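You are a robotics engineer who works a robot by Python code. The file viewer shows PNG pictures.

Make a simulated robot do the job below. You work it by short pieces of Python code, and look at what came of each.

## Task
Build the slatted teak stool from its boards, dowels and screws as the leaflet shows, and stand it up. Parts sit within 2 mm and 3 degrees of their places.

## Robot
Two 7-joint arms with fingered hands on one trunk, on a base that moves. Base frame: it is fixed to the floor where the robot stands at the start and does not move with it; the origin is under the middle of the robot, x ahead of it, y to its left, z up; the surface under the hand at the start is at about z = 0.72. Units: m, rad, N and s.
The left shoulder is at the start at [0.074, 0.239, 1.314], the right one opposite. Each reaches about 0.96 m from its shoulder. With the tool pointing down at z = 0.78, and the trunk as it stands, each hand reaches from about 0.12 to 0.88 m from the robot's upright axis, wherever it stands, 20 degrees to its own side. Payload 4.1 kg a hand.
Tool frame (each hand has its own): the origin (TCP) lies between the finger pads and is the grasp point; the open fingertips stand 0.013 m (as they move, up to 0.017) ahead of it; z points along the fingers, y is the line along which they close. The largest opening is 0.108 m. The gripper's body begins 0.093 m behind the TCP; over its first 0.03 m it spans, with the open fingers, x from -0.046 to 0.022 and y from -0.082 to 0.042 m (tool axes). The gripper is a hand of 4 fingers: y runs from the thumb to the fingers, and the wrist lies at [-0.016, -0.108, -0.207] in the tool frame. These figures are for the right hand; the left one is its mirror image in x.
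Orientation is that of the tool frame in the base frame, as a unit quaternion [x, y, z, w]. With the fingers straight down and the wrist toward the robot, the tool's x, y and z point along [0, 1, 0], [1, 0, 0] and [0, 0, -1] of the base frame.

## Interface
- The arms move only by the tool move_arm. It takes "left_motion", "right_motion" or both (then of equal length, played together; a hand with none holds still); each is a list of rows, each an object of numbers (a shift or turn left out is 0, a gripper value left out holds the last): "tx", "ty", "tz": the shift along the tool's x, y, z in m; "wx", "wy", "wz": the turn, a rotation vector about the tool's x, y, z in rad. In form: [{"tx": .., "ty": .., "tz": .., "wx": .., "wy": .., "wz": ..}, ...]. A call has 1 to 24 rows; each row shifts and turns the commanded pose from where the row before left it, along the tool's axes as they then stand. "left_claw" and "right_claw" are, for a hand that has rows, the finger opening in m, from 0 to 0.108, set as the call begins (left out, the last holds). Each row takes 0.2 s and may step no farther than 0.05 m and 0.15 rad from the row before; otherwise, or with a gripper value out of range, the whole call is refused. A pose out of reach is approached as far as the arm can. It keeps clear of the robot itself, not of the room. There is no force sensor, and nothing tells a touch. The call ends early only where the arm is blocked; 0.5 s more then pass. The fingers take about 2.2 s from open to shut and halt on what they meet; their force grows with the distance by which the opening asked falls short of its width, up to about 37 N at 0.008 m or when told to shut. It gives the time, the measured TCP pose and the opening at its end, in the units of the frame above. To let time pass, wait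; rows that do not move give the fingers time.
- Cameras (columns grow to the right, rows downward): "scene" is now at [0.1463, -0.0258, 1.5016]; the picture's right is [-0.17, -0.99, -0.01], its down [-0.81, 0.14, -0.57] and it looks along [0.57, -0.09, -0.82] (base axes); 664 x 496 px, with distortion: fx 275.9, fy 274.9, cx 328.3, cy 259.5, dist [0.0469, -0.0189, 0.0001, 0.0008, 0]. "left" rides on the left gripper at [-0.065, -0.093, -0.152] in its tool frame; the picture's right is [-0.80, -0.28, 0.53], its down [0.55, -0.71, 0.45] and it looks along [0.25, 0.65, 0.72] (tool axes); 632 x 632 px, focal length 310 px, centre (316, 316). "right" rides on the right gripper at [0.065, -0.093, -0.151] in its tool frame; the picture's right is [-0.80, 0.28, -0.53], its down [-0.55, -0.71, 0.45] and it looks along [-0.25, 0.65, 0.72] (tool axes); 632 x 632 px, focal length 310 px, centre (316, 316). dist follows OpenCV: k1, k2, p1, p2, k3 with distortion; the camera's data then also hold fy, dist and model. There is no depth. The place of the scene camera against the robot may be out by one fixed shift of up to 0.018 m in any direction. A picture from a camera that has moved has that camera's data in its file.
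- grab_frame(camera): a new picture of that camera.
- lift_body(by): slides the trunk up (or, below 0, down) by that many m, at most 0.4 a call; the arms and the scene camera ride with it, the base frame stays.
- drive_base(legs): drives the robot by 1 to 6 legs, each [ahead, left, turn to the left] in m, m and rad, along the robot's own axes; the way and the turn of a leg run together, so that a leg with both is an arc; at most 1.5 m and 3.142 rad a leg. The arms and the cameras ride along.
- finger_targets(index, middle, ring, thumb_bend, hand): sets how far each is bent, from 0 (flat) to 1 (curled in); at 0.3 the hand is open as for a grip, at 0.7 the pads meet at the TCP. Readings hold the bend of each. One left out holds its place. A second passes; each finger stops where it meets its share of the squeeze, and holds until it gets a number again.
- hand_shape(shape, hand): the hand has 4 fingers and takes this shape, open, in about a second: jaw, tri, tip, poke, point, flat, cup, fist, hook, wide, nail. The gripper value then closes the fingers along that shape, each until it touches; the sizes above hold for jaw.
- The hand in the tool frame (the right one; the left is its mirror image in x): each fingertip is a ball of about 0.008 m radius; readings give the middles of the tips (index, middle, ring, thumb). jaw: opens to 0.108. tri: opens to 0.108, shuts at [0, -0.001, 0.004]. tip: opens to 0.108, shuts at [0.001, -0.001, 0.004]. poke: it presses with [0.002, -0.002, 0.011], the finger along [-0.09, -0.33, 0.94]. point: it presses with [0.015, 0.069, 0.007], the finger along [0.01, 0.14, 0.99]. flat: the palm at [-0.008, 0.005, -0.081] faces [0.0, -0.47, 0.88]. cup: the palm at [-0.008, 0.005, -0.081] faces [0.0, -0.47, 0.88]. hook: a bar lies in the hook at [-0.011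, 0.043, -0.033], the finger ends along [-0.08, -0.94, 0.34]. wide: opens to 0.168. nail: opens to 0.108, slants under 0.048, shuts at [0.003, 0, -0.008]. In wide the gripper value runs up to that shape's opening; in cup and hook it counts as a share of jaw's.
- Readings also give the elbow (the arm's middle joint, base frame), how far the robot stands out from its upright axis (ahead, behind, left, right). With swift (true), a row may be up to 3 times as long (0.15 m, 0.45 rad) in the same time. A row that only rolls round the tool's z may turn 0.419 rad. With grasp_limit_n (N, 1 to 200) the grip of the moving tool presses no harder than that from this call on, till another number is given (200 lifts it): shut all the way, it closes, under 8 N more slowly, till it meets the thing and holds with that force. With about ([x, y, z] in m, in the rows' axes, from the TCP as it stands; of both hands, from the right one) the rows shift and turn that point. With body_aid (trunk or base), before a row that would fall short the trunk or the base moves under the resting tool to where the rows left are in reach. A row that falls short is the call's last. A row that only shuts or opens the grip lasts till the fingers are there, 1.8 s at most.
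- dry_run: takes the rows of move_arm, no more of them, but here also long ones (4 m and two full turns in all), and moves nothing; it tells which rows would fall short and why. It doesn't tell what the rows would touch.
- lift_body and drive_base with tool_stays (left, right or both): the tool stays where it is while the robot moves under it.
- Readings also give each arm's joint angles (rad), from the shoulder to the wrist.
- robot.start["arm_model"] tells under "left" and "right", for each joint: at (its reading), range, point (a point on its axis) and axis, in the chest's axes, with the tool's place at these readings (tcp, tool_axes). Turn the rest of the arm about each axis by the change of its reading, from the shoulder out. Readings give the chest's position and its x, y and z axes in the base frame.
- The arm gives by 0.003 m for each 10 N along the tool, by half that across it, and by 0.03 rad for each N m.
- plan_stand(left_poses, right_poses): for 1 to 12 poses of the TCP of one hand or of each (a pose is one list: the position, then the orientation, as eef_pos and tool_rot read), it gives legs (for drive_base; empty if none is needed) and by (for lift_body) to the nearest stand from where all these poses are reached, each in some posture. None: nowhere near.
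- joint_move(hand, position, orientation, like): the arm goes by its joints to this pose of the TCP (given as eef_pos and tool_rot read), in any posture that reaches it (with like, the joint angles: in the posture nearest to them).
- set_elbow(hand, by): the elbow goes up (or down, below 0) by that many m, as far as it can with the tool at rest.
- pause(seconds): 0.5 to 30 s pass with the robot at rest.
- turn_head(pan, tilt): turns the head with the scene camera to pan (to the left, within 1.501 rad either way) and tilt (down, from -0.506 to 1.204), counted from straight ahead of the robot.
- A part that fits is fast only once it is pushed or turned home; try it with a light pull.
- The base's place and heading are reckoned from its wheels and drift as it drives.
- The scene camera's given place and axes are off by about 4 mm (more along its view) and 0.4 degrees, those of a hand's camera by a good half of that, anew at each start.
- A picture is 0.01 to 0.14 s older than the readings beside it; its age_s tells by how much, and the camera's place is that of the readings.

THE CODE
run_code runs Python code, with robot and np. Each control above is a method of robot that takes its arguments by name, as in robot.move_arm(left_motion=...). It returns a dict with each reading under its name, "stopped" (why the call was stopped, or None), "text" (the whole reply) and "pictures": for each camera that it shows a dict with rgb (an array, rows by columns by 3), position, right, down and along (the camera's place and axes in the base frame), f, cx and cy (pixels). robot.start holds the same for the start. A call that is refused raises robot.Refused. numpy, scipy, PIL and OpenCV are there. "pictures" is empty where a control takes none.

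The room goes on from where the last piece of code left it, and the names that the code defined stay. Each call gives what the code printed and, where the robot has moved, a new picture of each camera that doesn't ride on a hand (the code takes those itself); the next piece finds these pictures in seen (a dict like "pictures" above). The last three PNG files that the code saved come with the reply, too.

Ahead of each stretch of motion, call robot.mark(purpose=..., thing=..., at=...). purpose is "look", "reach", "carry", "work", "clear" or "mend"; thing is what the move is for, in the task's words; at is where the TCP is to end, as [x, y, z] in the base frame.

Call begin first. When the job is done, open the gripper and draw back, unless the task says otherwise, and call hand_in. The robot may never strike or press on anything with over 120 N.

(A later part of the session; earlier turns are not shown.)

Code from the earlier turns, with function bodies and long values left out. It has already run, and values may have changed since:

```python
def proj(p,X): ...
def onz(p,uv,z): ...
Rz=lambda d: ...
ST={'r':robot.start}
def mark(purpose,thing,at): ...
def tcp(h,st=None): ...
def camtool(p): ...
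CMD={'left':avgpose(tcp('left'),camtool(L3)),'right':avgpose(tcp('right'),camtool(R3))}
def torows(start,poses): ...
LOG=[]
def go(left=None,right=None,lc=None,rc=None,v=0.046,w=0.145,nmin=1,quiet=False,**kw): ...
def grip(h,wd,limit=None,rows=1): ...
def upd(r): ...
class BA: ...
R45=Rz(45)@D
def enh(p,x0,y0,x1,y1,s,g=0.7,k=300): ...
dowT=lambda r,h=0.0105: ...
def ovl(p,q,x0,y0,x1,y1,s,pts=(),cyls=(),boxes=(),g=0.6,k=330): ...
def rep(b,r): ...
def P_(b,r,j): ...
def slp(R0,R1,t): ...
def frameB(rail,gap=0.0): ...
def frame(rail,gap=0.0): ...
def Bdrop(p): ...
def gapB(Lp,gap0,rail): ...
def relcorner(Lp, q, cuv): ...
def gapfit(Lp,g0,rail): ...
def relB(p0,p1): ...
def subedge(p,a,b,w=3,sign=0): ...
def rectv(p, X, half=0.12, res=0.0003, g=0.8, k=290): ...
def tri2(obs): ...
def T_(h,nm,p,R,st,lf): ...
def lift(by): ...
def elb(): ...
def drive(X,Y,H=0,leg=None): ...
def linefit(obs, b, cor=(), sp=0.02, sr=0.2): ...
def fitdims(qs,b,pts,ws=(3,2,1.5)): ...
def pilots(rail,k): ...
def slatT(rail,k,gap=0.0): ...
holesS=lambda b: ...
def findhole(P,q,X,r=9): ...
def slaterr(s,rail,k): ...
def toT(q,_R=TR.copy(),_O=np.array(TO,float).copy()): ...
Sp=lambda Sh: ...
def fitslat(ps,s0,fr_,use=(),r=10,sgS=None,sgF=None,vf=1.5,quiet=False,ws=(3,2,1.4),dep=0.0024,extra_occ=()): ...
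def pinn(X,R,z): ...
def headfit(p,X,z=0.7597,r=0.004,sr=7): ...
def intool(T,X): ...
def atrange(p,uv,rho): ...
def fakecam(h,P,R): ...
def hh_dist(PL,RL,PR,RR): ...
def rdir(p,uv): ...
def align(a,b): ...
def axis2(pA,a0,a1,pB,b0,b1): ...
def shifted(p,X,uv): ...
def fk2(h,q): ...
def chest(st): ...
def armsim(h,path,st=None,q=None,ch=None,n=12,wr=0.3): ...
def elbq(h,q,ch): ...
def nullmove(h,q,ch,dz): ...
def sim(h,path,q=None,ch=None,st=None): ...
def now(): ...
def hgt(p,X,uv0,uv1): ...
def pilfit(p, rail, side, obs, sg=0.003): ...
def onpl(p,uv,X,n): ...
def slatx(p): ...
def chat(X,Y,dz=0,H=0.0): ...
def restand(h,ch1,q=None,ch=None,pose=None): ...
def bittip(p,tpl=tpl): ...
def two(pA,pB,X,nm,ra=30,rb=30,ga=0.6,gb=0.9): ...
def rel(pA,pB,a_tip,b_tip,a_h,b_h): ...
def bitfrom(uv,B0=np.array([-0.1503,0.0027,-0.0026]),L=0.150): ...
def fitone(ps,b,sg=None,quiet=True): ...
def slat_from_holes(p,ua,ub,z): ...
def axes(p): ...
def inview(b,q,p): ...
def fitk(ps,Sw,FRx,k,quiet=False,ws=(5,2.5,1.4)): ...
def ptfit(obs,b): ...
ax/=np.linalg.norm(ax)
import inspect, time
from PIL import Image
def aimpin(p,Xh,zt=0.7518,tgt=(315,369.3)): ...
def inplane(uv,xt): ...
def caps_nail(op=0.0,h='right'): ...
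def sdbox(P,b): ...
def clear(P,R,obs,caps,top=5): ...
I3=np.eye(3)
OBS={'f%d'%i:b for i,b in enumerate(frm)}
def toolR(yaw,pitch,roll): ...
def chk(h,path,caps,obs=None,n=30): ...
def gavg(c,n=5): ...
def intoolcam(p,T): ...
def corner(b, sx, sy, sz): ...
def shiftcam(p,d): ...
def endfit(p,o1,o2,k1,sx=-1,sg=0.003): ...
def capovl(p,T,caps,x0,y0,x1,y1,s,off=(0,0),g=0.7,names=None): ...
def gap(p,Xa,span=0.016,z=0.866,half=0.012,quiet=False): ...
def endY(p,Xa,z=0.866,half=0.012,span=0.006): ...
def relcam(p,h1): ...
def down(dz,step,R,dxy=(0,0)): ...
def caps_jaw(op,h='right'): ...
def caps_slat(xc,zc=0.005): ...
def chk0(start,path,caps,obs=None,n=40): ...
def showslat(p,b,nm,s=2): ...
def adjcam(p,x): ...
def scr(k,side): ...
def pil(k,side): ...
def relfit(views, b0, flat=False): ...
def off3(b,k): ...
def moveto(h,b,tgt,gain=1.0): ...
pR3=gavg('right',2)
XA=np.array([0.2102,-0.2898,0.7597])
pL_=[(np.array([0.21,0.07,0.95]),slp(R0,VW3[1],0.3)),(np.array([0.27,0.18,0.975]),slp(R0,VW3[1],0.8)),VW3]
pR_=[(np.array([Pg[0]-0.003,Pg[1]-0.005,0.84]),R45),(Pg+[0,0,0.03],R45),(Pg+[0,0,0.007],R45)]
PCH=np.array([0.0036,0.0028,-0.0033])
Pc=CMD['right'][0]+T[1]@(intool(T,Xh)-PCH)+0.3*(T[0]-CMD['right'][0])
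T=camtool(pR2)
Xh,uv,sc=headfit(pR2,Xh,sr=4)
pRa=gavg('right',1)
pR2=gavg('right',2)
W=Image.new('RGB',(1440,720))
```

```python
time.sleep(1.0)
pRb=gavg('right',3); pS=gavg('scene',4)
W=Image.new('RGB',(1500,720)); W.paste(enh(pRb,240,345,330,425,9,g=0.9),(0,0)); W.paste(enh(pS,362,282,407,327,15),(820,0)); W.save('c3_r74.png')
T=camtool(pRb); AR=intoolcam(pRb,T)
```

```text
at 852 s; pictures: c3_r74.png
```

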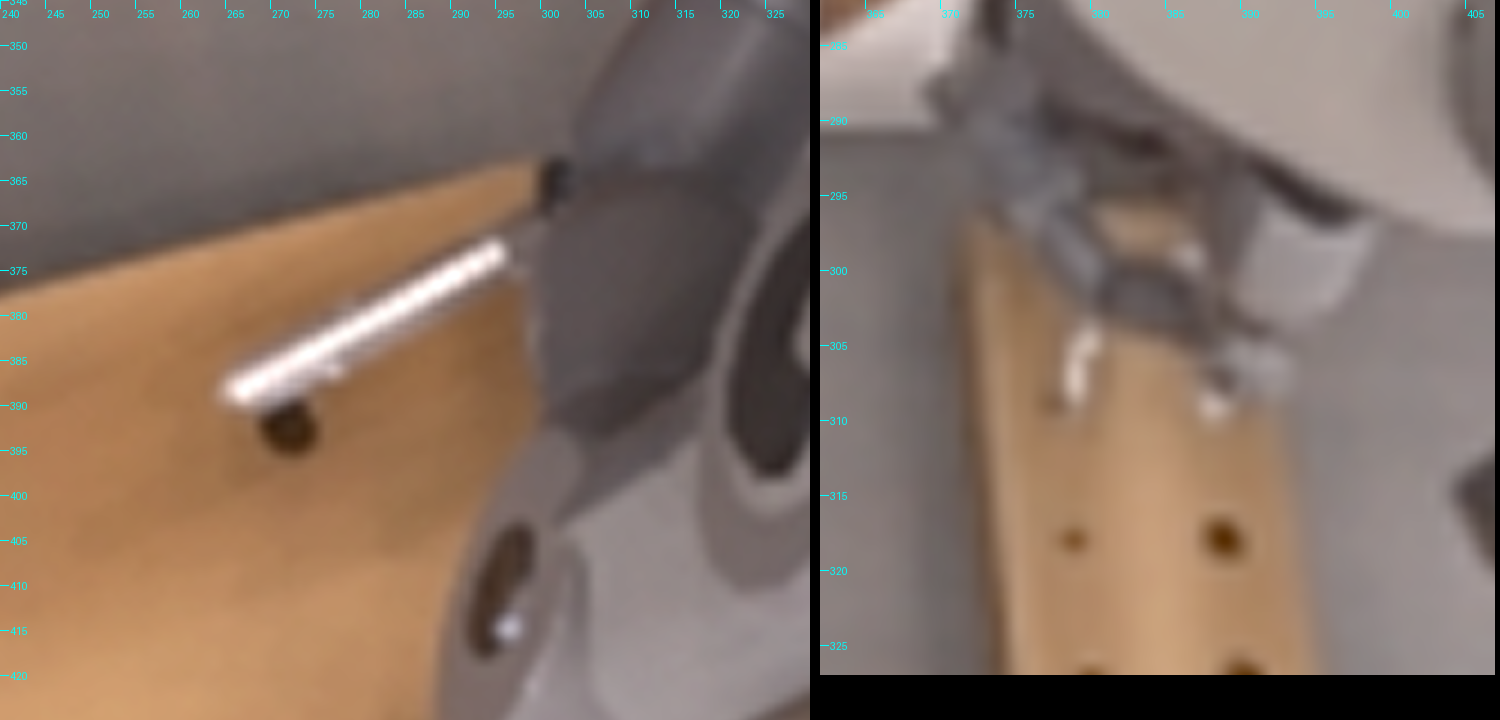

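```python
def screwdir(AR,uvh,uvp,zh=-0.001,L=0.033):
    h=onz(AR,np.array(uvh,float),zh); r=rdir(AR,uvp); c=AR['position']; w=c-h; bq=w@r; disc=bq*bq-(w@w-L*L)
    out=[(c+r*(-bq+sg*np.sqrt(max(disc,0)))-h)/L for sg in(1,-1)]; return h,out
h_,o_=screwdir(AR,(304.5,369),(265,389)); print(h_,o_,np.degrees(np.arccos(o_[0][2])))
print(now()['right_fingertips'])
```

```text
[ 0.0067  0.0029 -0.001 ] [array([ 0.2656, -0.2709,  0.9252]), array([ 0.5649, -0.8034, -0.1882])] 22.29542613586552
[[0.0037, 0.005, -0.0072], [-0.0082, -0.0034, -0.0621], [-0.0275, -0.0061, -0.0685], [0.0019, -0.0074, -0.0093]]
at 852 s; pictures: none, as the robot has not moved
```

```python
at=o_[0]; Rn=align(R45@at,np.array([0,0,-1.]))@R45
ptt=h_+0.035*at
hR3=onz(pR3,np.array([209.7,225.]),0.866); print('hole',hR3)
hR3=scr(2,'R')+0.008*ax+[-0.001,0.0005,0]; print(hR3)
Ph=hR3+[0,0,0.013]-Rn@ptt
path=[(np.array([0.205,-0.292,0.88]),R45),(np.array([0.197,-0.25,0.925]),slp(R45,Rn,0.55)),(Ph,Rn)]
chk('right',path,caps_nail(0)+[('screw',h_,ptt,0.002)]); sim('right',path,st=now())
mark('carry','screw',Ph-[0,0,0.03])
go(right=path,v=0.03,w=0.1)
time.sleep(0.5)
pR2=gavg('right',3);pL2=gavg('left',3); print(now()['right_fingertips'])
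two(pR2,pL2,hR3+[0,0,0.022],'c3_t75.png',ra=40,rb=24,ga=0.8,gb=0.8)
```

```text
hole [ 0.1852 -0.1641  0.866 ]
[ 0.183  -0.1657  0.8659]
[((9.8, 'screw', 'A'), np.float64(0.0)), ((11.0, 'screw', 's3'), np.float64(1.0)), ((14.2, 'screw', 's3'), np.float64(0.97)), ((16.1, 'screw', 'A'), np.float64(0.03)), ((16.7, 'screw', 's3'), np.float64(0.93)), ((18.7, 'screw', 's3'), np.float64(0.9))]
  [ 0.205 -0.292  0.88 ] [ 1.11  0.99 -2.02  1.85 -0.19 -0.37  1.67] elb [ 0.054 -0.604  1.32 ] wr [ 0.14 -0.38  1.09] mg 0.55 j3
  [ 0.197 -0.25   0.925] [ 1.09  0.98 -1.97  2.03 -0.33 -0.68  1.66] elb [ 0.054 -0.603  1.312] wr [ 0.09 -0.34  1.11] mg 0.49 j4
  [ 0.186 -0.173  0.914] [ 1.01  0.76 -1.96  2.   -0.43 -0.99  1.63] elb [ 0.074 -0.547  1.25 ] wr [ 0.05 -0.26  1.08] mg 0.52 j4
rows 10 t 854.8
right tcp [ 0.1837 -0.1734  0.9151] off(mm) [-2.2 -0.9  1.2] rot(mrad) [-3.  0. -3.] grip 0.0 q [ 1.05  0.73 -2.    2.02 -0.43 -1.05  1.66]
[[0.0037, 0.005, -0.0072], [-0.0082, -0.0034, -0.0621], [-0.0275, -0.0061, -0.0685], [0.0019, -0.0074, -0.0093]]
at 855 s; pictures: scene, c3_t75.png
```

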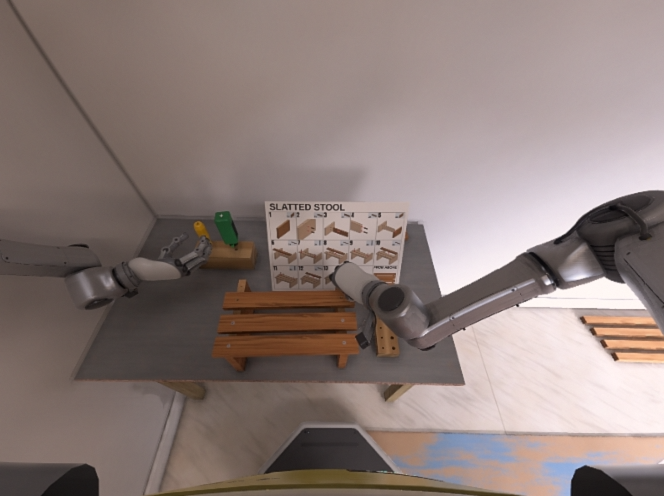

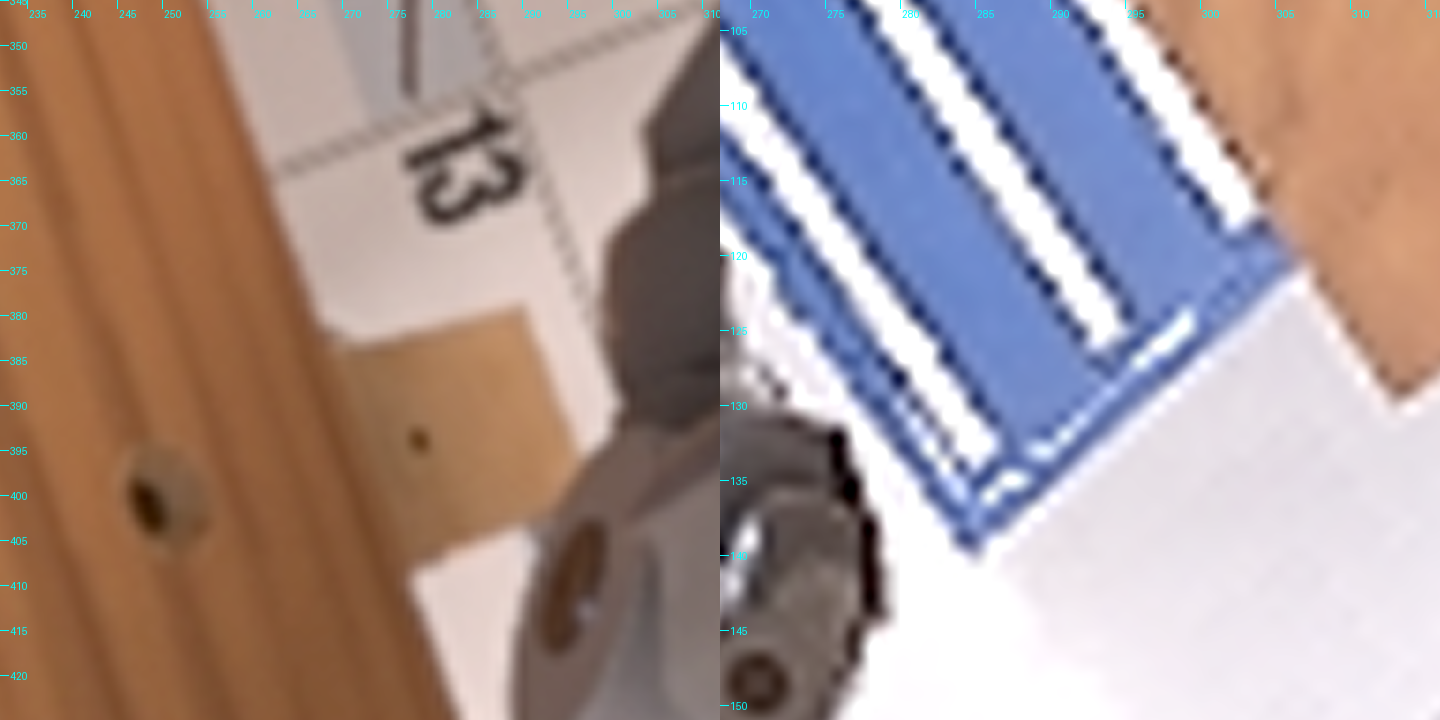

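```python
time.sleep(0.8)
pR2=gavg('right',3);pS=gavg('scene',5)
enh(pS,320,260,470,400,8,g=0.8).save('c3_s76.png')
enh(pR2,0,200,632,632,2,g=0.8).save('c3_r76.png')
```

```text
at 855 s; pictures: c3_s76.png, c3_r76.png
```

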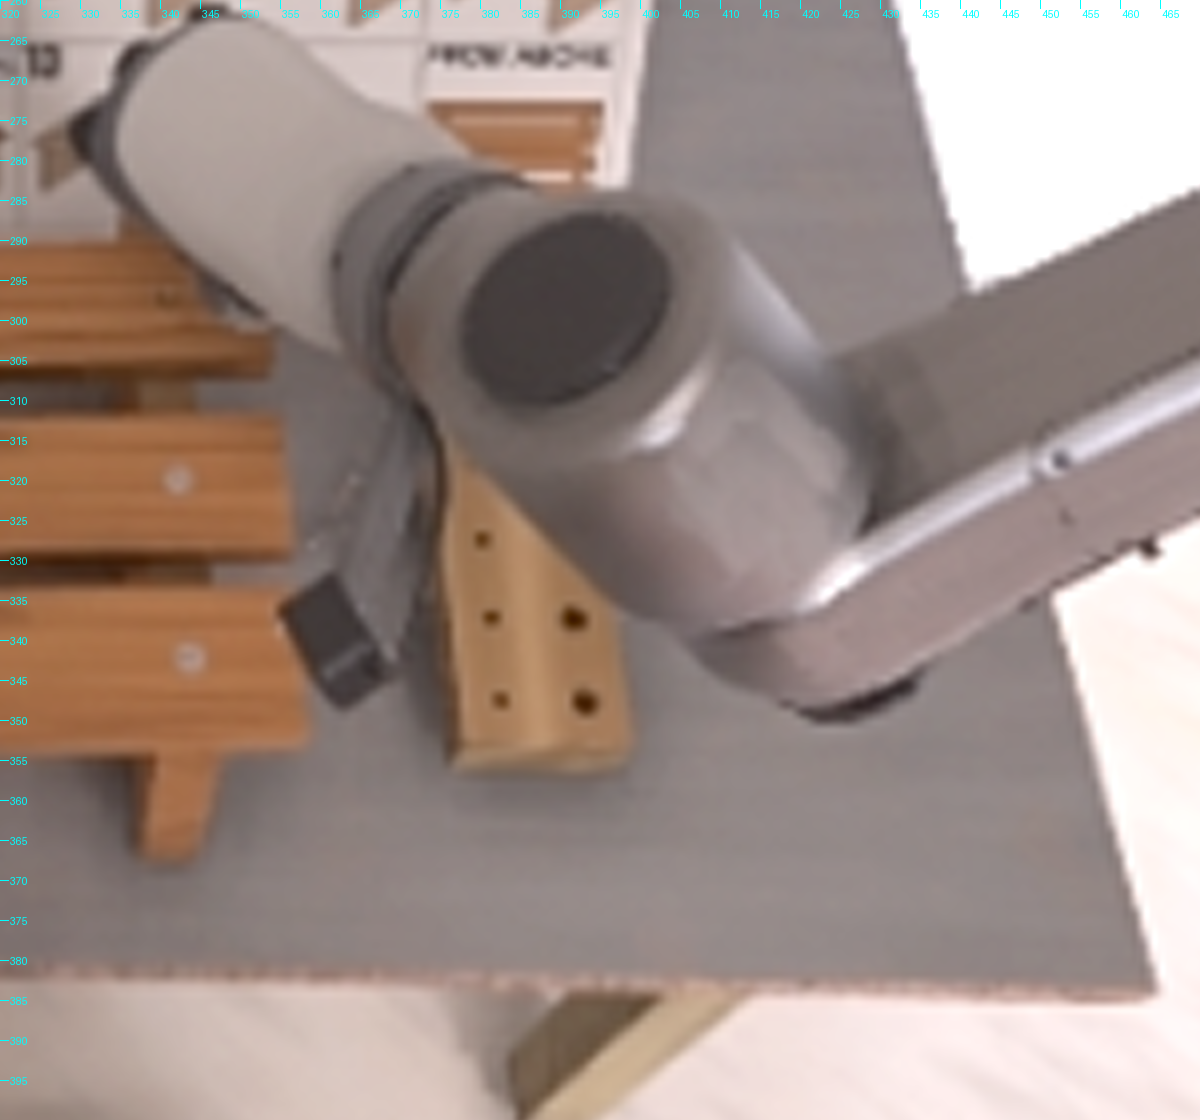

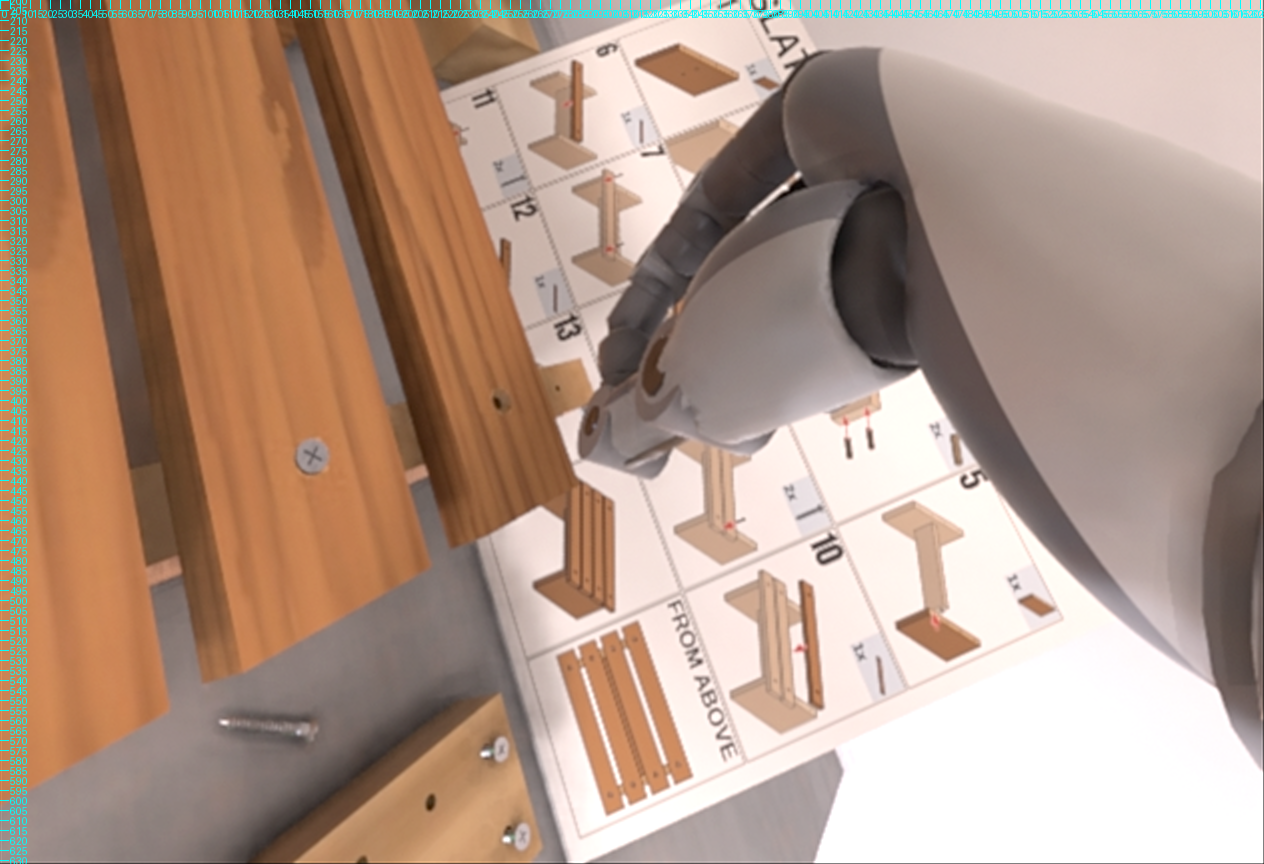

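```python
enh(pR2,95,540,175,590,14,g=0.8).save('c3_r77.png')
pt=onz(pR2,np.array([109,561.]),0.722); hd_=onz(pR2,np.array([157.5,565.5]),0.724); u=pt-hd_; print(pt,hd_,np.linalg.norm(u),u/np.linalg.norm(u))
print(onz(pR2,np.array([215.3,601.]),0.750),onz(pR2,np.array([250.,575.]),0.7597),onz(pR2,np.array([261.,618.]),0.7597),onz(pR2,np.array([250.,547.]),0.750))
```

```text
[ 0.1523 -0.2318  0.722 ] [ 0.1832 -0.2523  0.724 ] 0.037174140301893324 [-0.8321  0.5521 -0.0538]
[ 0.2058 -0.2923  0.75  ] [ 0.235  -0.2923  0.7597] [ 0.2344 -0.323   0.7597] [ 0.2511 -0.278   0.75  ]
at 855 s; pictures: c3_r77.png
```

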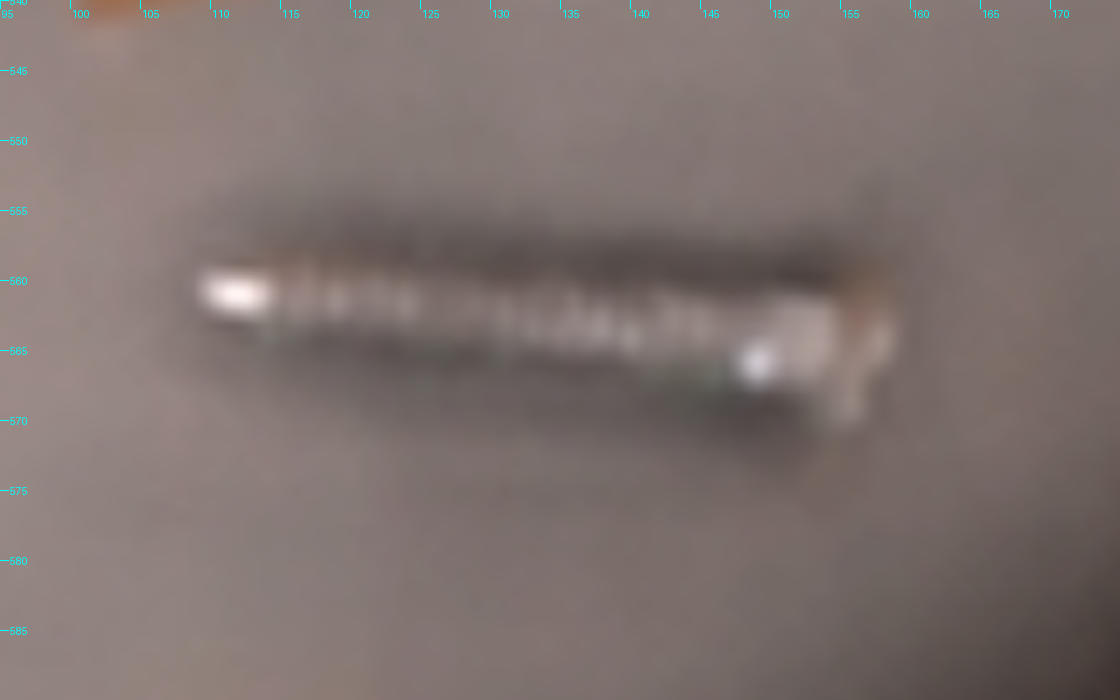

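```python
ud=np.array([-0.833,0.553,0]); htop=np.array([0.1865,-0.2503,0.724]); pc=htop+0.0075*ud
OBS.pop('A',None); OBS['rack']=(np.array([0.1635,-0.3055,0.735]),I3,[0.185,0.061,0.03])
OB3={k:v for k,v in OBS.items() if k!='table'}
for yaw in(25,30,35,40,45):
  for ro in (0,):
    R=toolR(yaw,0,ro); P=pc-R@np.array([0.002,0.003,0]); P[2]=0.722
    print(yaw,ro,clear(P,R,OB3,caps_nail(0.014),5))
RGm=np.array([[0,0,1.],[0,1,0],[-1,0,0]])
adv=np.array([0.986,-0.148,0.079]); ptt=np.array([0.002,0.003,0])+0.0275*adv
for psi in(0,30,50,70,90):
    Ri=Rz(psi)@RGm; Ri=align(Ri@adv,np.array([0,0,-1.]))@Ri
    Pi=hR3-[0,0,0.009]-Ri@ptt
    print(psi,np.round(Pi,3),clear(Pi,Ri,OBS,caps_nail(0),4))
    sim('right',[(np.array([0.18,-0.26,0.80]),toolR(35,0,0)),(np.array([0.18,-0.27,0.93]),slp(toolR(60,0,0),Ri,0.4)),(Pi,Ri)],st=now())
```

```text
25 0 [(2.9, 'rng2', 'rack'), (4.4, 'rng3', 'rack'), (5.0, 'th2', 'rack'), (8.0, 'mid2', 'rack'), (8.0, 'th1', 'rack')]
30 0 [(1.5, 'th2', 'rack'), (4.5, 'th1', 'rack'), (4.8, 'rng2', 'rack'), (7.9, 'rng3', 'rack'), (8.0, 'mid2', 'rack')]
35 0 [(-1.8, 'th2', 'rack'), (1.2, 'th1', 'rack'), (6.5, 'rng2', 'rack'), (8.0, 'mid2', 'rack'), (11.4, 'then', 'rack')]
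40 0 [(-4.9, 'th2', 'rack'), (-1.9, 'th1', 'rack'), (8.1, 'mid2', 'rack'), (8.1, 'rng2', 'rack'), (10.7, 'then', 'rack')]
45 0 [(-7.9, 'th2', 'rack'), (-4.9, 'th1', 'rack'), (8.4, 'mid2', 'rack'), (9.4, 'rng2', 'rack'), (10.3, 'then', 'rack')]
0 [ 0.183 -0.169  0.886] [(-7.1, 'then', 's2'), (-4.5, 'th2', 's2'), (-3.5, 'th2', 's3'), (-0.2, 'th1', 's3')]
  [ 0.18 -0.26  0.8 ] [ 0.94  0.81 -1.99  1.74 -0.26 -0.58  1.83] elb [ 0.052 -0.571  1.239] wr [ 0.1  -0.34  1.01] mg 0.58 j3
  [ 0.18 -0.27  0.93] [ 1.1   0.99 -2.12  2.03 -0.74 -0.78  1.48] elb [ 0.051 -0.607  1.317] wr [ 0.04 -0.36  1.09] mg 0.45 j3
  [ 0.183 -0.169  0.886] [ 0.84  0.52 -2.14  1.48 -1.25 -1.37  1.14] elb [ 0.048 -0.485  1.152] wr [-0.02 -0.28  0.9 ] mg 0.42 j3
30 [ 0.185 -0.168  0.886] [(-3.3, 'th2', 's3'), (-0.3, 'th1', 's3'), (1.6, 'idx3', 's2'), (2.6, 'idx2', 's2')]
  [ 0.18 -0.26  0.8 ] [ 0.94  0.81 -1.99  1.74 -0.26 -0.58  1.83] elb [ 0.052 -0.571  1.239] wr [ 0.1  -0.34  1.01] mg 0.58 j3
  [ 0.18 -0.27  0.93] [ 0.89  1.1  -1.78  1.88 -1.25 -0.36  1.77] elb [-0.001 -0.65   1.295] wr [ 0.06 -0.4   1.08] mg 0.64 j4
  [ 0.185 -0.168  0.886] [ 0.78  0.71 -1.78  1.36 -2.15 -0.92  1.76] elb [ 0.028 -0.553  1.178] wr [ 0.06 -0.37  0.9 ] mg 0.71 j5
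50 [ 0.186 -0.168  0.886] [(-3.4, 'th2', 's3'), (-0.3, 'th1', 's3'), (1.7, 'idx3', 's2'), (2.7, 'idx2', 's2')]
  [ 0.18 -0.26  0.8 ] [ 0.94  0.81 -1.99  1.74 -0.26 -0.58  1.83] elb [ 0.052 -0.571  1.239] wr [ 0.1  -0.34  1.01] mg 0.58 j3
  [ 0.18 -0.27  0.93] [ 0.31  1.   -1.01  1.8  -1.    0.2   1.17] elb [-0.121 -0.667  1.181] wr [ 0.08 -0.43  1.07] mg 0.71 j4
  [ 0.186 -0.168  0.886] [ 0.16  0.39 -0.61  1.15 -0.82  1.17 -0.37] elb [-0.149 -0.503  1.03 ] wr [ 0.14 -0.4   0.9 ] mg 0.79 j2
70 [ 0.186 -0.167  0.886] [(-3.7, 'th2', 's3'), (-0.3, 'th1', 's3'), (1.8, 'idx3', 's2'), (2.8, 'idx2', 's2')]
  [ 0.18 -0.26  0.8 ] [ 0.94  0.81 -1.99  1.74 -0.26 -0.58  1.83] elb [ 0.052 -0.571  1.239] wr [ 0.1  -0.34  1.01] mg 0.58 j3
  [ 0.18 -0.27  0.93] [ 0.19  0.86 -0.73  1.68 -1.06  0.57  1.11] elb [-0.15  -0.644  1.134] wr [ 0.11 -0.45  1.06] mg 0.83 j4
  [ 0.186 -0.167  0.886] [ 0.39  0.36 -0.69  0.82 -0.86  1.56 -0.41] elb [-0.062 -0.481  1.057] wr [ 0.22 -0.4   0.9 ] mg 0.44 j6
90 [ 0.186 -0.166  0.886] [(-0.8, 'th2', 's3'), (1.8, 'idx3', 's2'), (2.1, 'th1', 's3'), (2.8, 'idx2', 's2')]
  [ 0.18 -0.26  0.8 ] [ 0.94  0.81 -1.99  1.74 -0.26 -0.58  1.83] elb [ 0.052 -0.571  1.239] wr [ 0.1  -0.34  1.01] mg 0.58 j3
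  [ 0.18 -0.27  0.93] [ 0.23  0.83 -0.73  1.57 -0.92  0.77  0.97] elb [-0.135 -0.635  1.13 ] wr [ 0.14 -0.47  1.05] mg 0.94 j4
  [ 0.186 -0.166  0.886] [ 0.72  0.19 -0.96  0.19 -0.85  2.01 -0.69] elb [ 0.038 -0.387  1.109] wr [ 0.3  -0.37  0.9 ] mg 0.00 j6
at 855 s; pictures: none, as the robot has not moved
```

```python
Rp=toolR(30,2,3); PCX=np.array([0.002,0.003,0]); Pp=pc-Rp@PCX; Pp[2]=0.722
print(Rp[:,2],clear(Pp,Rp,OB3,caps_nail(0.016),6))
path=[(np.array([0.182,-0.235,0.915]),slp(CMD['right'][1],Rp,0.6)),(np.array([0.178,-0.252,0.85]),Rp),(Pp+[0,0,0.05],Rp),(Pp+[0,0,0.013],Rp)]
chk('right',path,caps_nail(0.016),OB3); sim('right',path+[(Pp,Rp)],st=now())
```

```text
[-0.0279 -0.0564 -0.998 ] [(1.9, 'th2', 'rack'), (4.9, 'th1', 'rack'), (6.4, 'rng2', 'rack'), (9.4, 'rng3', 'rack'), (10.0, 'mid2', 'rack'), (11.7, 'cam', 's1')]
[((-0.3, 'idx3', 's3'), np.float64(0.69)), ((-0.2, 'idx3', 's3'), np.float64(0.72)), ((-0.0, 'idx3', 's3'), np.float64(0.66)), ((0.7, 'idx3', 's3'), np.float64(0.76)), ((1.0, 'idx3', 's3'), np.float64(0.62)), ((1.9, 'th2', 'rack'), np.float64(1.0))]
  [ 0.182 -0.235  0.915] [ 1.11  0.89 -2.    2.08 -0.17 -0.89  1.71] elb [ 0.071 -0.578  1.302] wr [ 0.08 -0.3   1.11] mg 0.43 j4
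  [ 0.178 -0.252  0.85 ] [ 1.06  0.84 -2.01  1.94 -0.03 -0.79  1.75] elb [ 0.071 -0.566  1.275] wr [ 0.1  -0.31  1.06] mg 0.56 j3
  [ 0.179 -0.249  0.772] [ 0.92  0.73 -1.98  1.69 -0.13 -0.7   1.78] elb [ 0.057 -0.546  1.214] wr [ 0.1  -0.31  0.98] mg 0.59 j3
  [ 0.179 -0.249  0.735] [ 0.85  0.67 -1.96  1.56 -0.18 -0.64  1.8 ] elb [ 0.046 -0.535  1.185] wr [ 0.1  -0.31  0.95] mg 0.61 j3
  [ 0.179 -0.249  0.722] [ 0.83  0.65 -1.95  1.51 -0.2  -0.62  1.81] elb [ 0.041 -0.53   1.175] wr [ 0.1  -0.31  0.93] mg 0.62 j3
at 855 s; pictures: none, as the robot has not moved
```

```python
path=[(np.array([0.182,-0.25,0.915]),slp(CMD['right'][1],Rp,0.6)),(np.array([0.178,-0.272,0.85]),Rp),(np.array([0.178,-0.264,0.785]),Rp),(Pp+[0,0.001,0.04],Rp),(Pp+[0,0.001,0.012],Rp)]
chk('right',path,caps_nail(0.016),OB3,n=60)
mark('mend','screw',Pp)
go(right=path,rc=0.016,v=0.03)
time.sleep(0.5)
pR2=gavg('right',3); T=camtool(pR2)
enh(pR2,225,320,355,430,9,g=0.8).save('c3_r78.png'); Image.fromarray(pR2['rgb']).save('c3_r78b.png')
print(proj(pR2,htop),proj(pR2,htop+0.035*ud))
```

```text
[((2.9, 'th2', 'rack'), np.float64(1.0)), ((3.5, 'th2', 'rack'), np.float64(0.98)), ((5.6, 'th2', 'rack'), np.float64(0.97)), ((8.4, 'idx3', 's3'), np.float64(0.88)), ((8.7, 'th2', 'rack'), np.float64(0.95)), ((9.5, 'idx3', 's3'), np.float64(0.86))]
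rows 14 t 858.0
right tcp [ 0.1777 -0.2494  0.737 ] off(mm) [-0.9 -1.   3. ] rot(mrad) [-1.  3. -2.] grip 0.0162 q [ 0.84  0.67 -1.95  1.59 -0.17 -0.68  1.78]
[311.5138 379.1902] [261.0396 374.8792]
at 858 s; pictures: scene, c3_r78.png, c3_r78b.png
```

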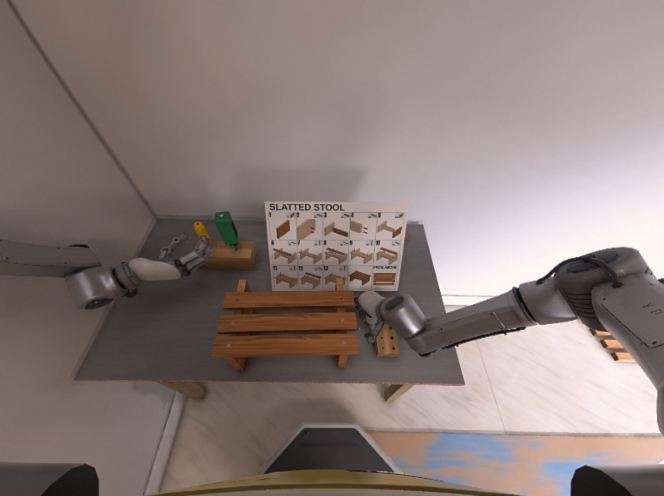

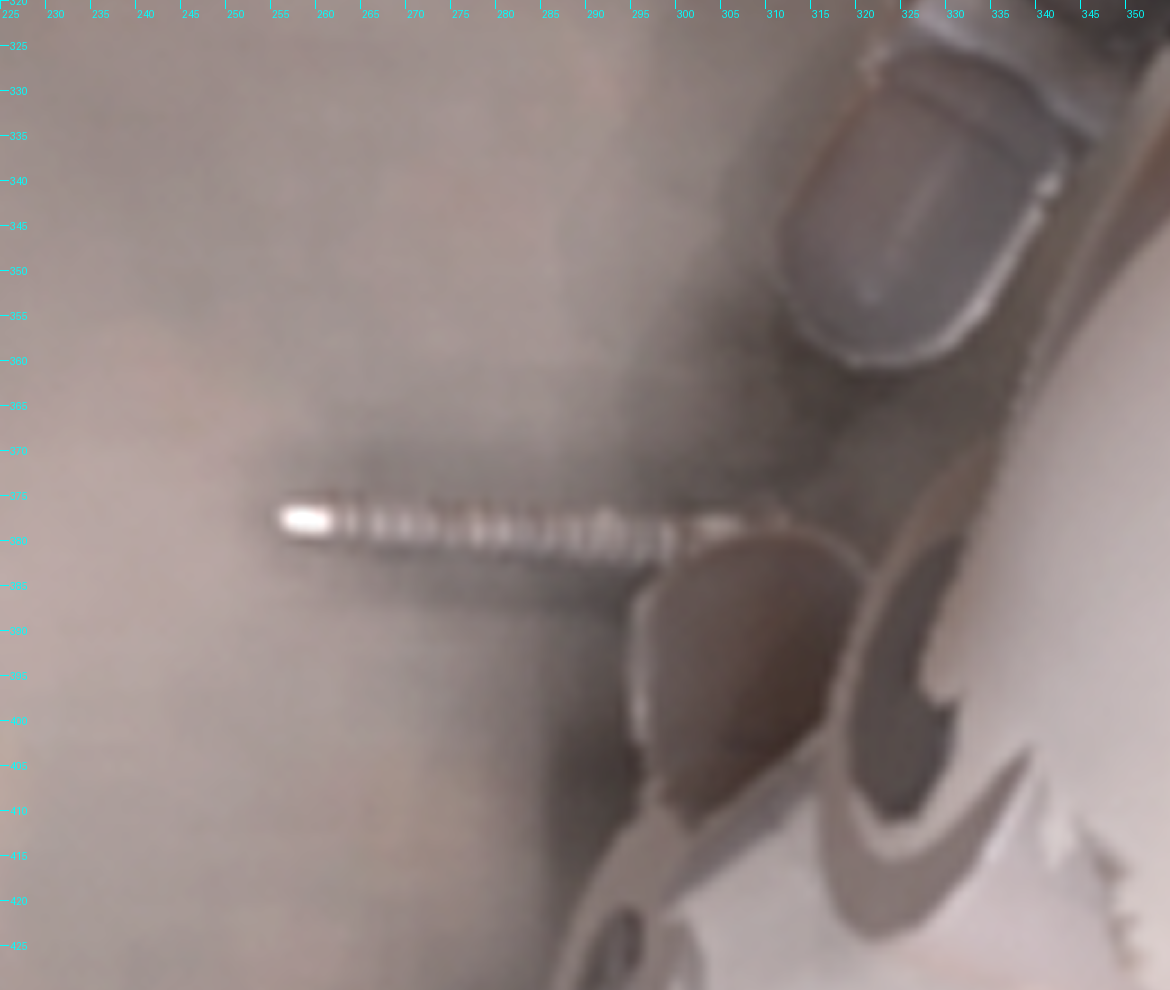

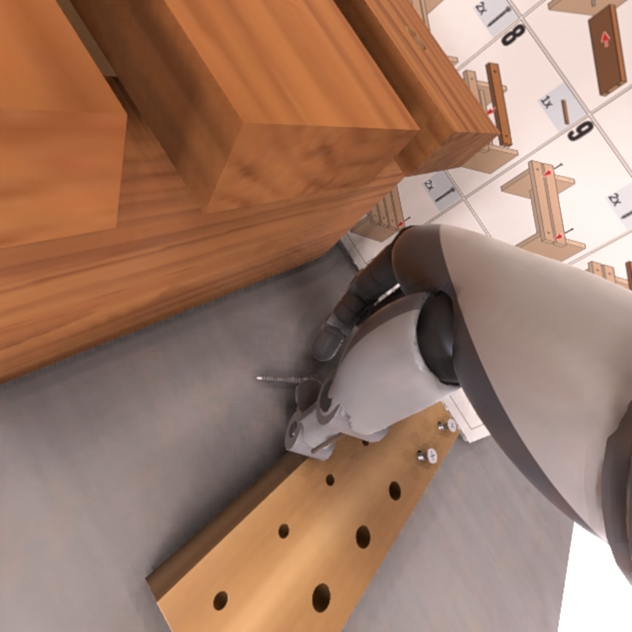

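```python
import inspect, time
from PIL import Image
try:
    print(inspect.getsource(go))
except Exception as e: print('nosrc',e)
pR=gavg('right',5)
Image.fromarray(np.asarray(pR['rgb']).astype(np.uint8)).save('c4_01.png')
im=enh(pR,230,320,380,430,6)
print(type(im))
try:
    im.save('c4_02.png')
except Exception as e:
    Image.fromarray(im).save('c4_02.png')
print(tcp('right'))
print(camtool(pR))
```

```text
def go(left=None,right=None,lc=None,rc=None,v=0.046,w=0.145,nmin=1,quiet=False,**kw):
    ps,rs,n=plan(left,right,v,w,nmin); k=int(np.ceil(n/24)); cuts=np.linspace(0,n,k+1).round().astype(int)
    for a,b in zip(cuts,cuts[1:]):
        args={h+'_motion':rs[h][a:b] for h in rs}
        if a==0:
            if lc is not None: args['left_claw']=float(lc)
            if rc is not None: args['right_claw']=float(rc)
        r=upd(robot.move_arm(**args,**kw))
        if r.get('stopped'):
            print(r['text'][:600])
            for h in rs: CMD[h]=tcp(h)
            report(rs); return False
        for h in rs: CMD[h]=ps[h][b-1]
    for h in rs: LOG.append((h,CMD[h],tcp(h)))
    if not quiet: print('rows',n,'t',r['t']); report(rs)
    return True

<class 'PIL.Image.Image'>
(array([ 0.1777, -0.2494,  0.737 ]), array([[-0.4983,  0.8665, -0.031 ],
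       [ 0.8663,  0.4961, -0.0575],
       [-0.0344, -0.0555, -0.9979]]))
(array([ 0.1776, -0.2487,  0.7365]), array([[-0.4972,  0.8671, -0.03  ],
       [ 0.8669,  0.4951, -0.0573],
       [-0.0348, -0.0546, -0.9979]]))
at 858 s; pictures: c4_01.png, c4_02.png
```

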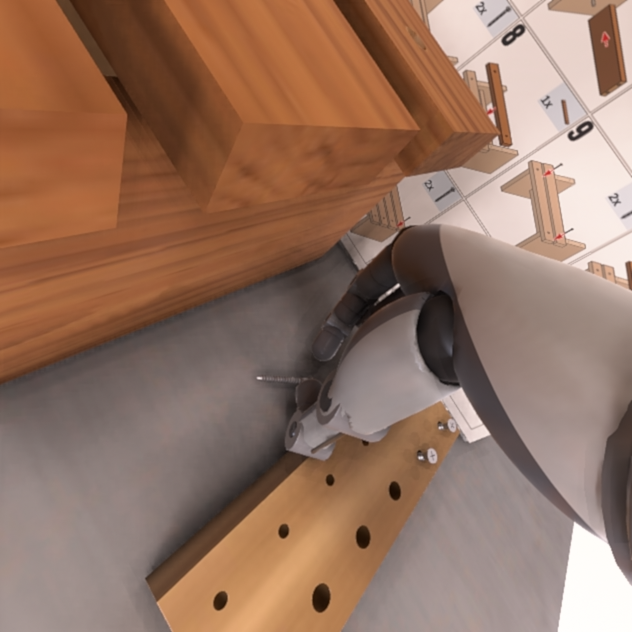

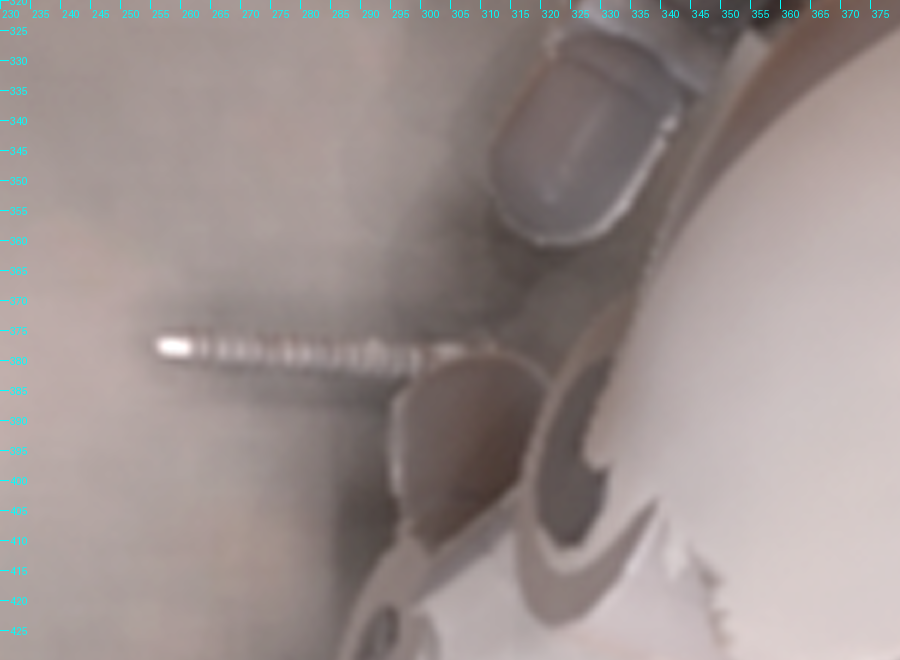

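```python
pt=onz(pR,np.array([256.,377.5]),0.7205)
s1=onz(pR,np.array([275.,378.5]),0.7217)
s2=onz(pR,np.array([298.,379.6]),0.723)
print(pt,s1,s2)
u=(pt-s2); u[2]=0; u/=np.linalg.norm(u); print('u',u)
h=pt-u*0.035; h[2]=0.724; print('head',h,proj(pR,h), 'old',htop)
T=camtool(pR)
for nm,X in [('pt',pt),('head',h),('neck',h+u*0.007)]:
    print(nm,np.round(intool(T,X)*1000,1))
print('fingertips',LAST['right_fingertips'] if 'LAST' in globals() else None)
for k in OBS: print(k,OBS[k])
```

```text
[ 0.1555 -0.2307  0.7205] [ 0.1653 -0.2373  0.7217] [ 0.1782 -0.2456  0.723 ]
u [-0.8354  0.5497  0.    ]
head [ 0.1848 -0.25    0.724 ] [309.4087 380.0573] old [ 0.1865 -0.2503  0.724 ]
pt [27.1 -9.3 15.6]
head [-4.2  6.3 12.3]
neck [ 2.   3.1 12.3]
fingertips None
f0 (array([ 0.1425, -0.029 ,  0.7963]), array([[ 0.0336,  0.0024, -0.9994],
       [-0.9994,  0.0001, -0.0336],
       [ 0.    ,  1.    ,  0.0024]]), [0.26, 0.07, 0.0192])
f1 (array([0.1378, 0.1105, 0.7863]), array([[ 0.9994,  0.0024,  0.0336],
       [ 0.0336,  0.0001, -0.9994],
       [-0.0024,  1.    ,  0.    ]]), [0.22, 0.13, 0.0192])
f2 (array([ 0.1472, -0.1685,  0.7863]), array([[ 0.9994,  0.0024,  0.0336],
       [ 0.0336,  0.0001, -0.9994],
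       [-0.0024,  1.    ,  0.    ]]), [0.22, 0.13, 0.0192])
s1 (array([ 0.0548, -0.0314,  0.8581]), array([[-0.0385, -0.9993, -0.0024],
       [ 0.9993, -0.0385, -0.0035],
       [ 0.0034, -0.0025,  1.    ]]), [0.35, 0.046, 0.016])
s2 (array([ 0.1127, -0.0292,  0.8582]), array([[-0.0385, -0.9993, -0.0024],
       [ 0.9993, -0.0385, -0.0035],
       [ 0.0034, -0.0025,  1.    ]]), [0.35, 0.046, 0.016])
leaf (array([ 0.3757, -0.159 ,  0.8493]), array([[ 0.5652,  0.    , -0.8249],
       [ 0.    ,  1.    ,  0.    ],
       [ 0.8249,  0.    ,  0.5652]]), [0.327, 0.418, 0.02])
rack (array([ 0.1635, -0.3055,  0.735 ]), array([[1., 0., 0.],
       [0., 1., 0.],
       [0., 0., 1.]]), [0.185, 0.061, 0.03])
B (array([ 0.2385, -0.289 ,  0.755 ]), array([[1., 0., 0.],
       [0., 1., 0.],
       [0., 0., 1.]]), [0.007, 0.007, 0.0097])
C (array([ 0.2085, -0.3198,  0.755 ]), array([[1., 0., 0.],
       [0., 1., 0.],
       [0., 0., 1.]]), [0.007, 0.007, 0.0097])
Dd (array([ 0.2385, -0.3196,  0.755 ]), array([[1., 0., 0.],
       [0., 1., 0.],
       [0., 0., 1.]]), [0.007, 0.007, 0.0097])
table (array([0.285, 0.01 , 0.7  ]), array([[1., 0., 0.],
       [0., 1., 0.],
       [0., 0., 1.]]), [0.57, 1.05, 0.04])
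drv (array([0.403, 0.179, 0.87 ]), array([[1., 0., 0.],
       [0., 1., 0.],
       [0., 0., 1.]]), [0.04, 0.04, 0.17])
yel (array([0.405, 0.263, 0.85 ]), array([[1., 0., 0.],
       [0., 1., 0.],
       [0., 0., 1.]]), [0.035, 0.035, 0.13])
blk (array([0.403, 0.22 , 0.754]), array([[1., 0., 0.],
       [0., 1., 0.],
       [0., 0., 1.]]), [0.06, 0.19, 0.068])
wall (array([0.65, 0.  , 1.  ]), array([[1., 0., 0.],
       [0., 1., 0.],
       [0., 0., 1.]]), [0.1, 3, 2])
s3 (array([ 0.1787, -0.0267,  0.8583]), array([[-0.0385, -0.9993, -0.0024],
       [ 0.9993, -0.0385, -0.0035],
       [ 0.0034, -0.0025,  1.    ]]), [0.35, 0.046, 0.016])
at 858 s; pictures: none, as the robot has not moved
```

```python
T=tcp('right')
for dz in [0,0.007,0.015]:
    print(dz,clear(T[0]-[0,0,dz],T[1],OBS,caps_nail(0.016),7))
r=ST['r']; print(r['right_fingertips'],r['right_bend'],r['right_grip_width'])
for l in LOG[-6:]: print(l[0],l[1][0],np.round((l[2][0]-l[1][0])*1000,1))
```

```text
0 [(2.2, 'th2', 'rack'), (5.2, 'th1', 'rack'), (14.0, 'idx1', 'table'), (14.6, 'rng3', 'rack'), (15.6, 'rng2', 'rack'), (16.8, 'th1', 'table'), (17.0, 'idx2', 'table')]
0.007 [(2.0, 'th2', 'rack'), (5.0, 'th1', 'rack'), (7.0, 'idx1', 'table'), (9.8, 'th1', 'table'), (10.0, 'idx2', 'table'), (11.0, 'rng3', 'rack'), (11.3, 'rng2', 'rack')]
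0.015 [(-1.0, 'idx1', 'table'), (1.8, 'th1', 'table'), (2.0, 'idx2', 'table'), (2.0, 'th2', 'rack'), (5.0, 'th1', 'rack'), (5.3, 'th2', 'table'), (6.4, 'rng2', 'rack')]
[[0.0014, 0.0158, -0.0076], [-0.0088, -0.0049, -0.0512], [-0.0267, -0.0082, -0.0602], [0.0004, -0.0158, -0.0095]] [0.71, 0.93, 0.95, 0.3] 0.0162
left [0.298 0.217 0.965] [-1.6  0.6 -0.2]
right [ 0.2109 -0.2947  0.7637] [-0.7 -1.9  0.9]
right [ 0.2102 -0.294   0.756 ] [-0.1 -1.8  0.9]
right [ 0.2102 -0.294   0.796 ] [-0.2 -1.4  0.1]
right [ 0.1859 -0.1725  0.9139] [-2.2 -0.9  1.2]
right [ 0.1787 -0.2484  0.734 ] [-0.9 -1.   3. ]
at 858 s; pictures: none, as the robot has not moved
```

```python
P0,Rp=CMD['right']
mark('mend','dropped screw',[P0[0],P0[1],0.721])
pts=[(P0+[0,0,-0.007],Rp),(P0+[0,0,-0.0115],Rp),(P0+[0,0,-0.0138],Rp)]
r=upd(robot.move_arm(right_motion=torows(CMD['right'],pts))); CMD['right']=pts[-1]
print(r.get('stopped'),tcp('right')[0],r['right_fingertips'],r['right_grip_width'])
time.sleep(0.4)
pR=gavg('right',4)
enh(pR,230,320,380,430,6).save('c4_03.png')
T=camtool(pR); print(T[0]); 
for nm,X in [('pt',pt),('head',h),('neck',h+u*0.007)]:
    print(nm,np.round(intool(T,X)*1000,1),proj(pR,X))
```

```text
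None [ 0.1785 -0.249   0.7225] [[0.0014, 0.0158, -0.0076], [-0.0088, -0.0049, -0.0512], [-0.0267, -0.0082, -0.0602], [0.0004, -0.0158, -0.0095]] 0.0163
[ 0.178  -0.2491  0.7218]
pt [ 27.2 -10.3   0.9] [265.6324 370.7841]
head [-4.2  5.4 -2.3] [321.3931 374.0957]
neck [ 2.1  2.2 -2.4] [311.6241 373.1834]
at 859 s; pictures: scene, c4_03.png
```

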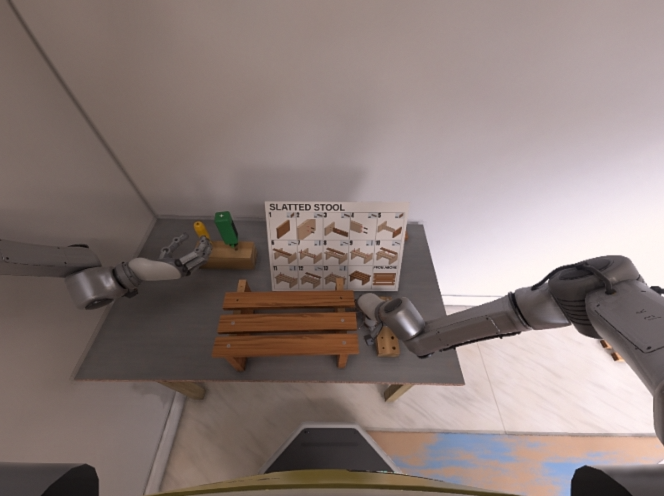

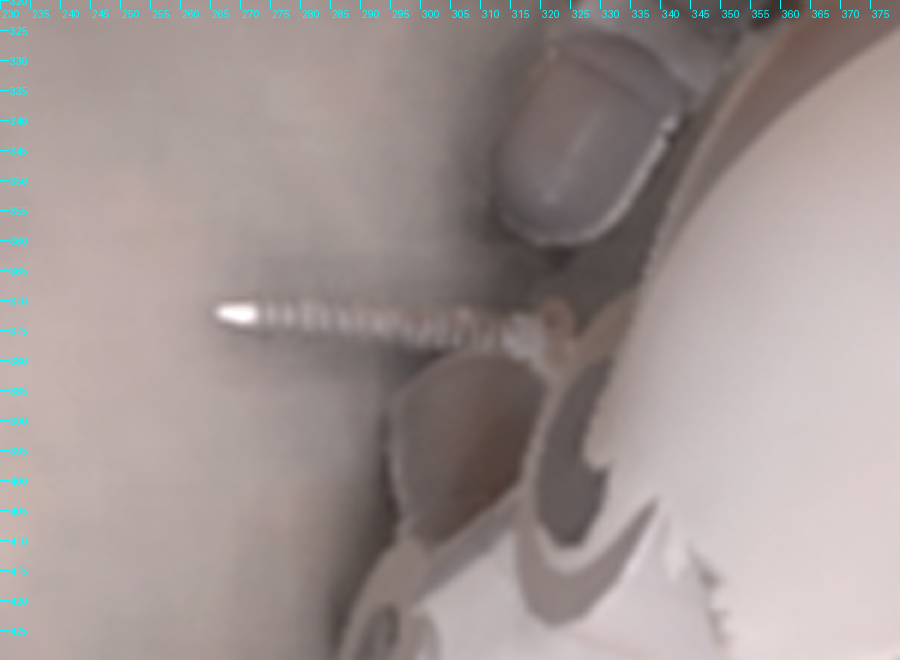

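```python
r=grip('right',0.0,limit=5)
upd(robot.pause(seconds=0.5))
time.sleep(0.3)
pR=gavg('right',4)
enh(pR,230,320,380,430,6).save('c4_04.png')
r=ST['r']; print(r['right_grip_width'],r['right_fingertips'],tcp('right')[0])
```

```text
right grip 0.0 bend [0.74, 0.99, 1.0, 0.29] tips [[0.0037, 0.0057, -0.0084], [-0.0096, -0.0041, -0.0595], [-0.0267, -0.0073, -0.0671], [0.0018, -0.0062, -0.0092]]
0.0 [[0.0037, 0.0057, -0.0084], [-0.0088, -0.0027, -0.0611], [-0.0271, -0.0061, -0.0688], [0.0018, -0.0062, -0.0092]] [ 0.1774 -0.2491  0.7224]
at 862 s; pictures: scene, c4_04.png
```

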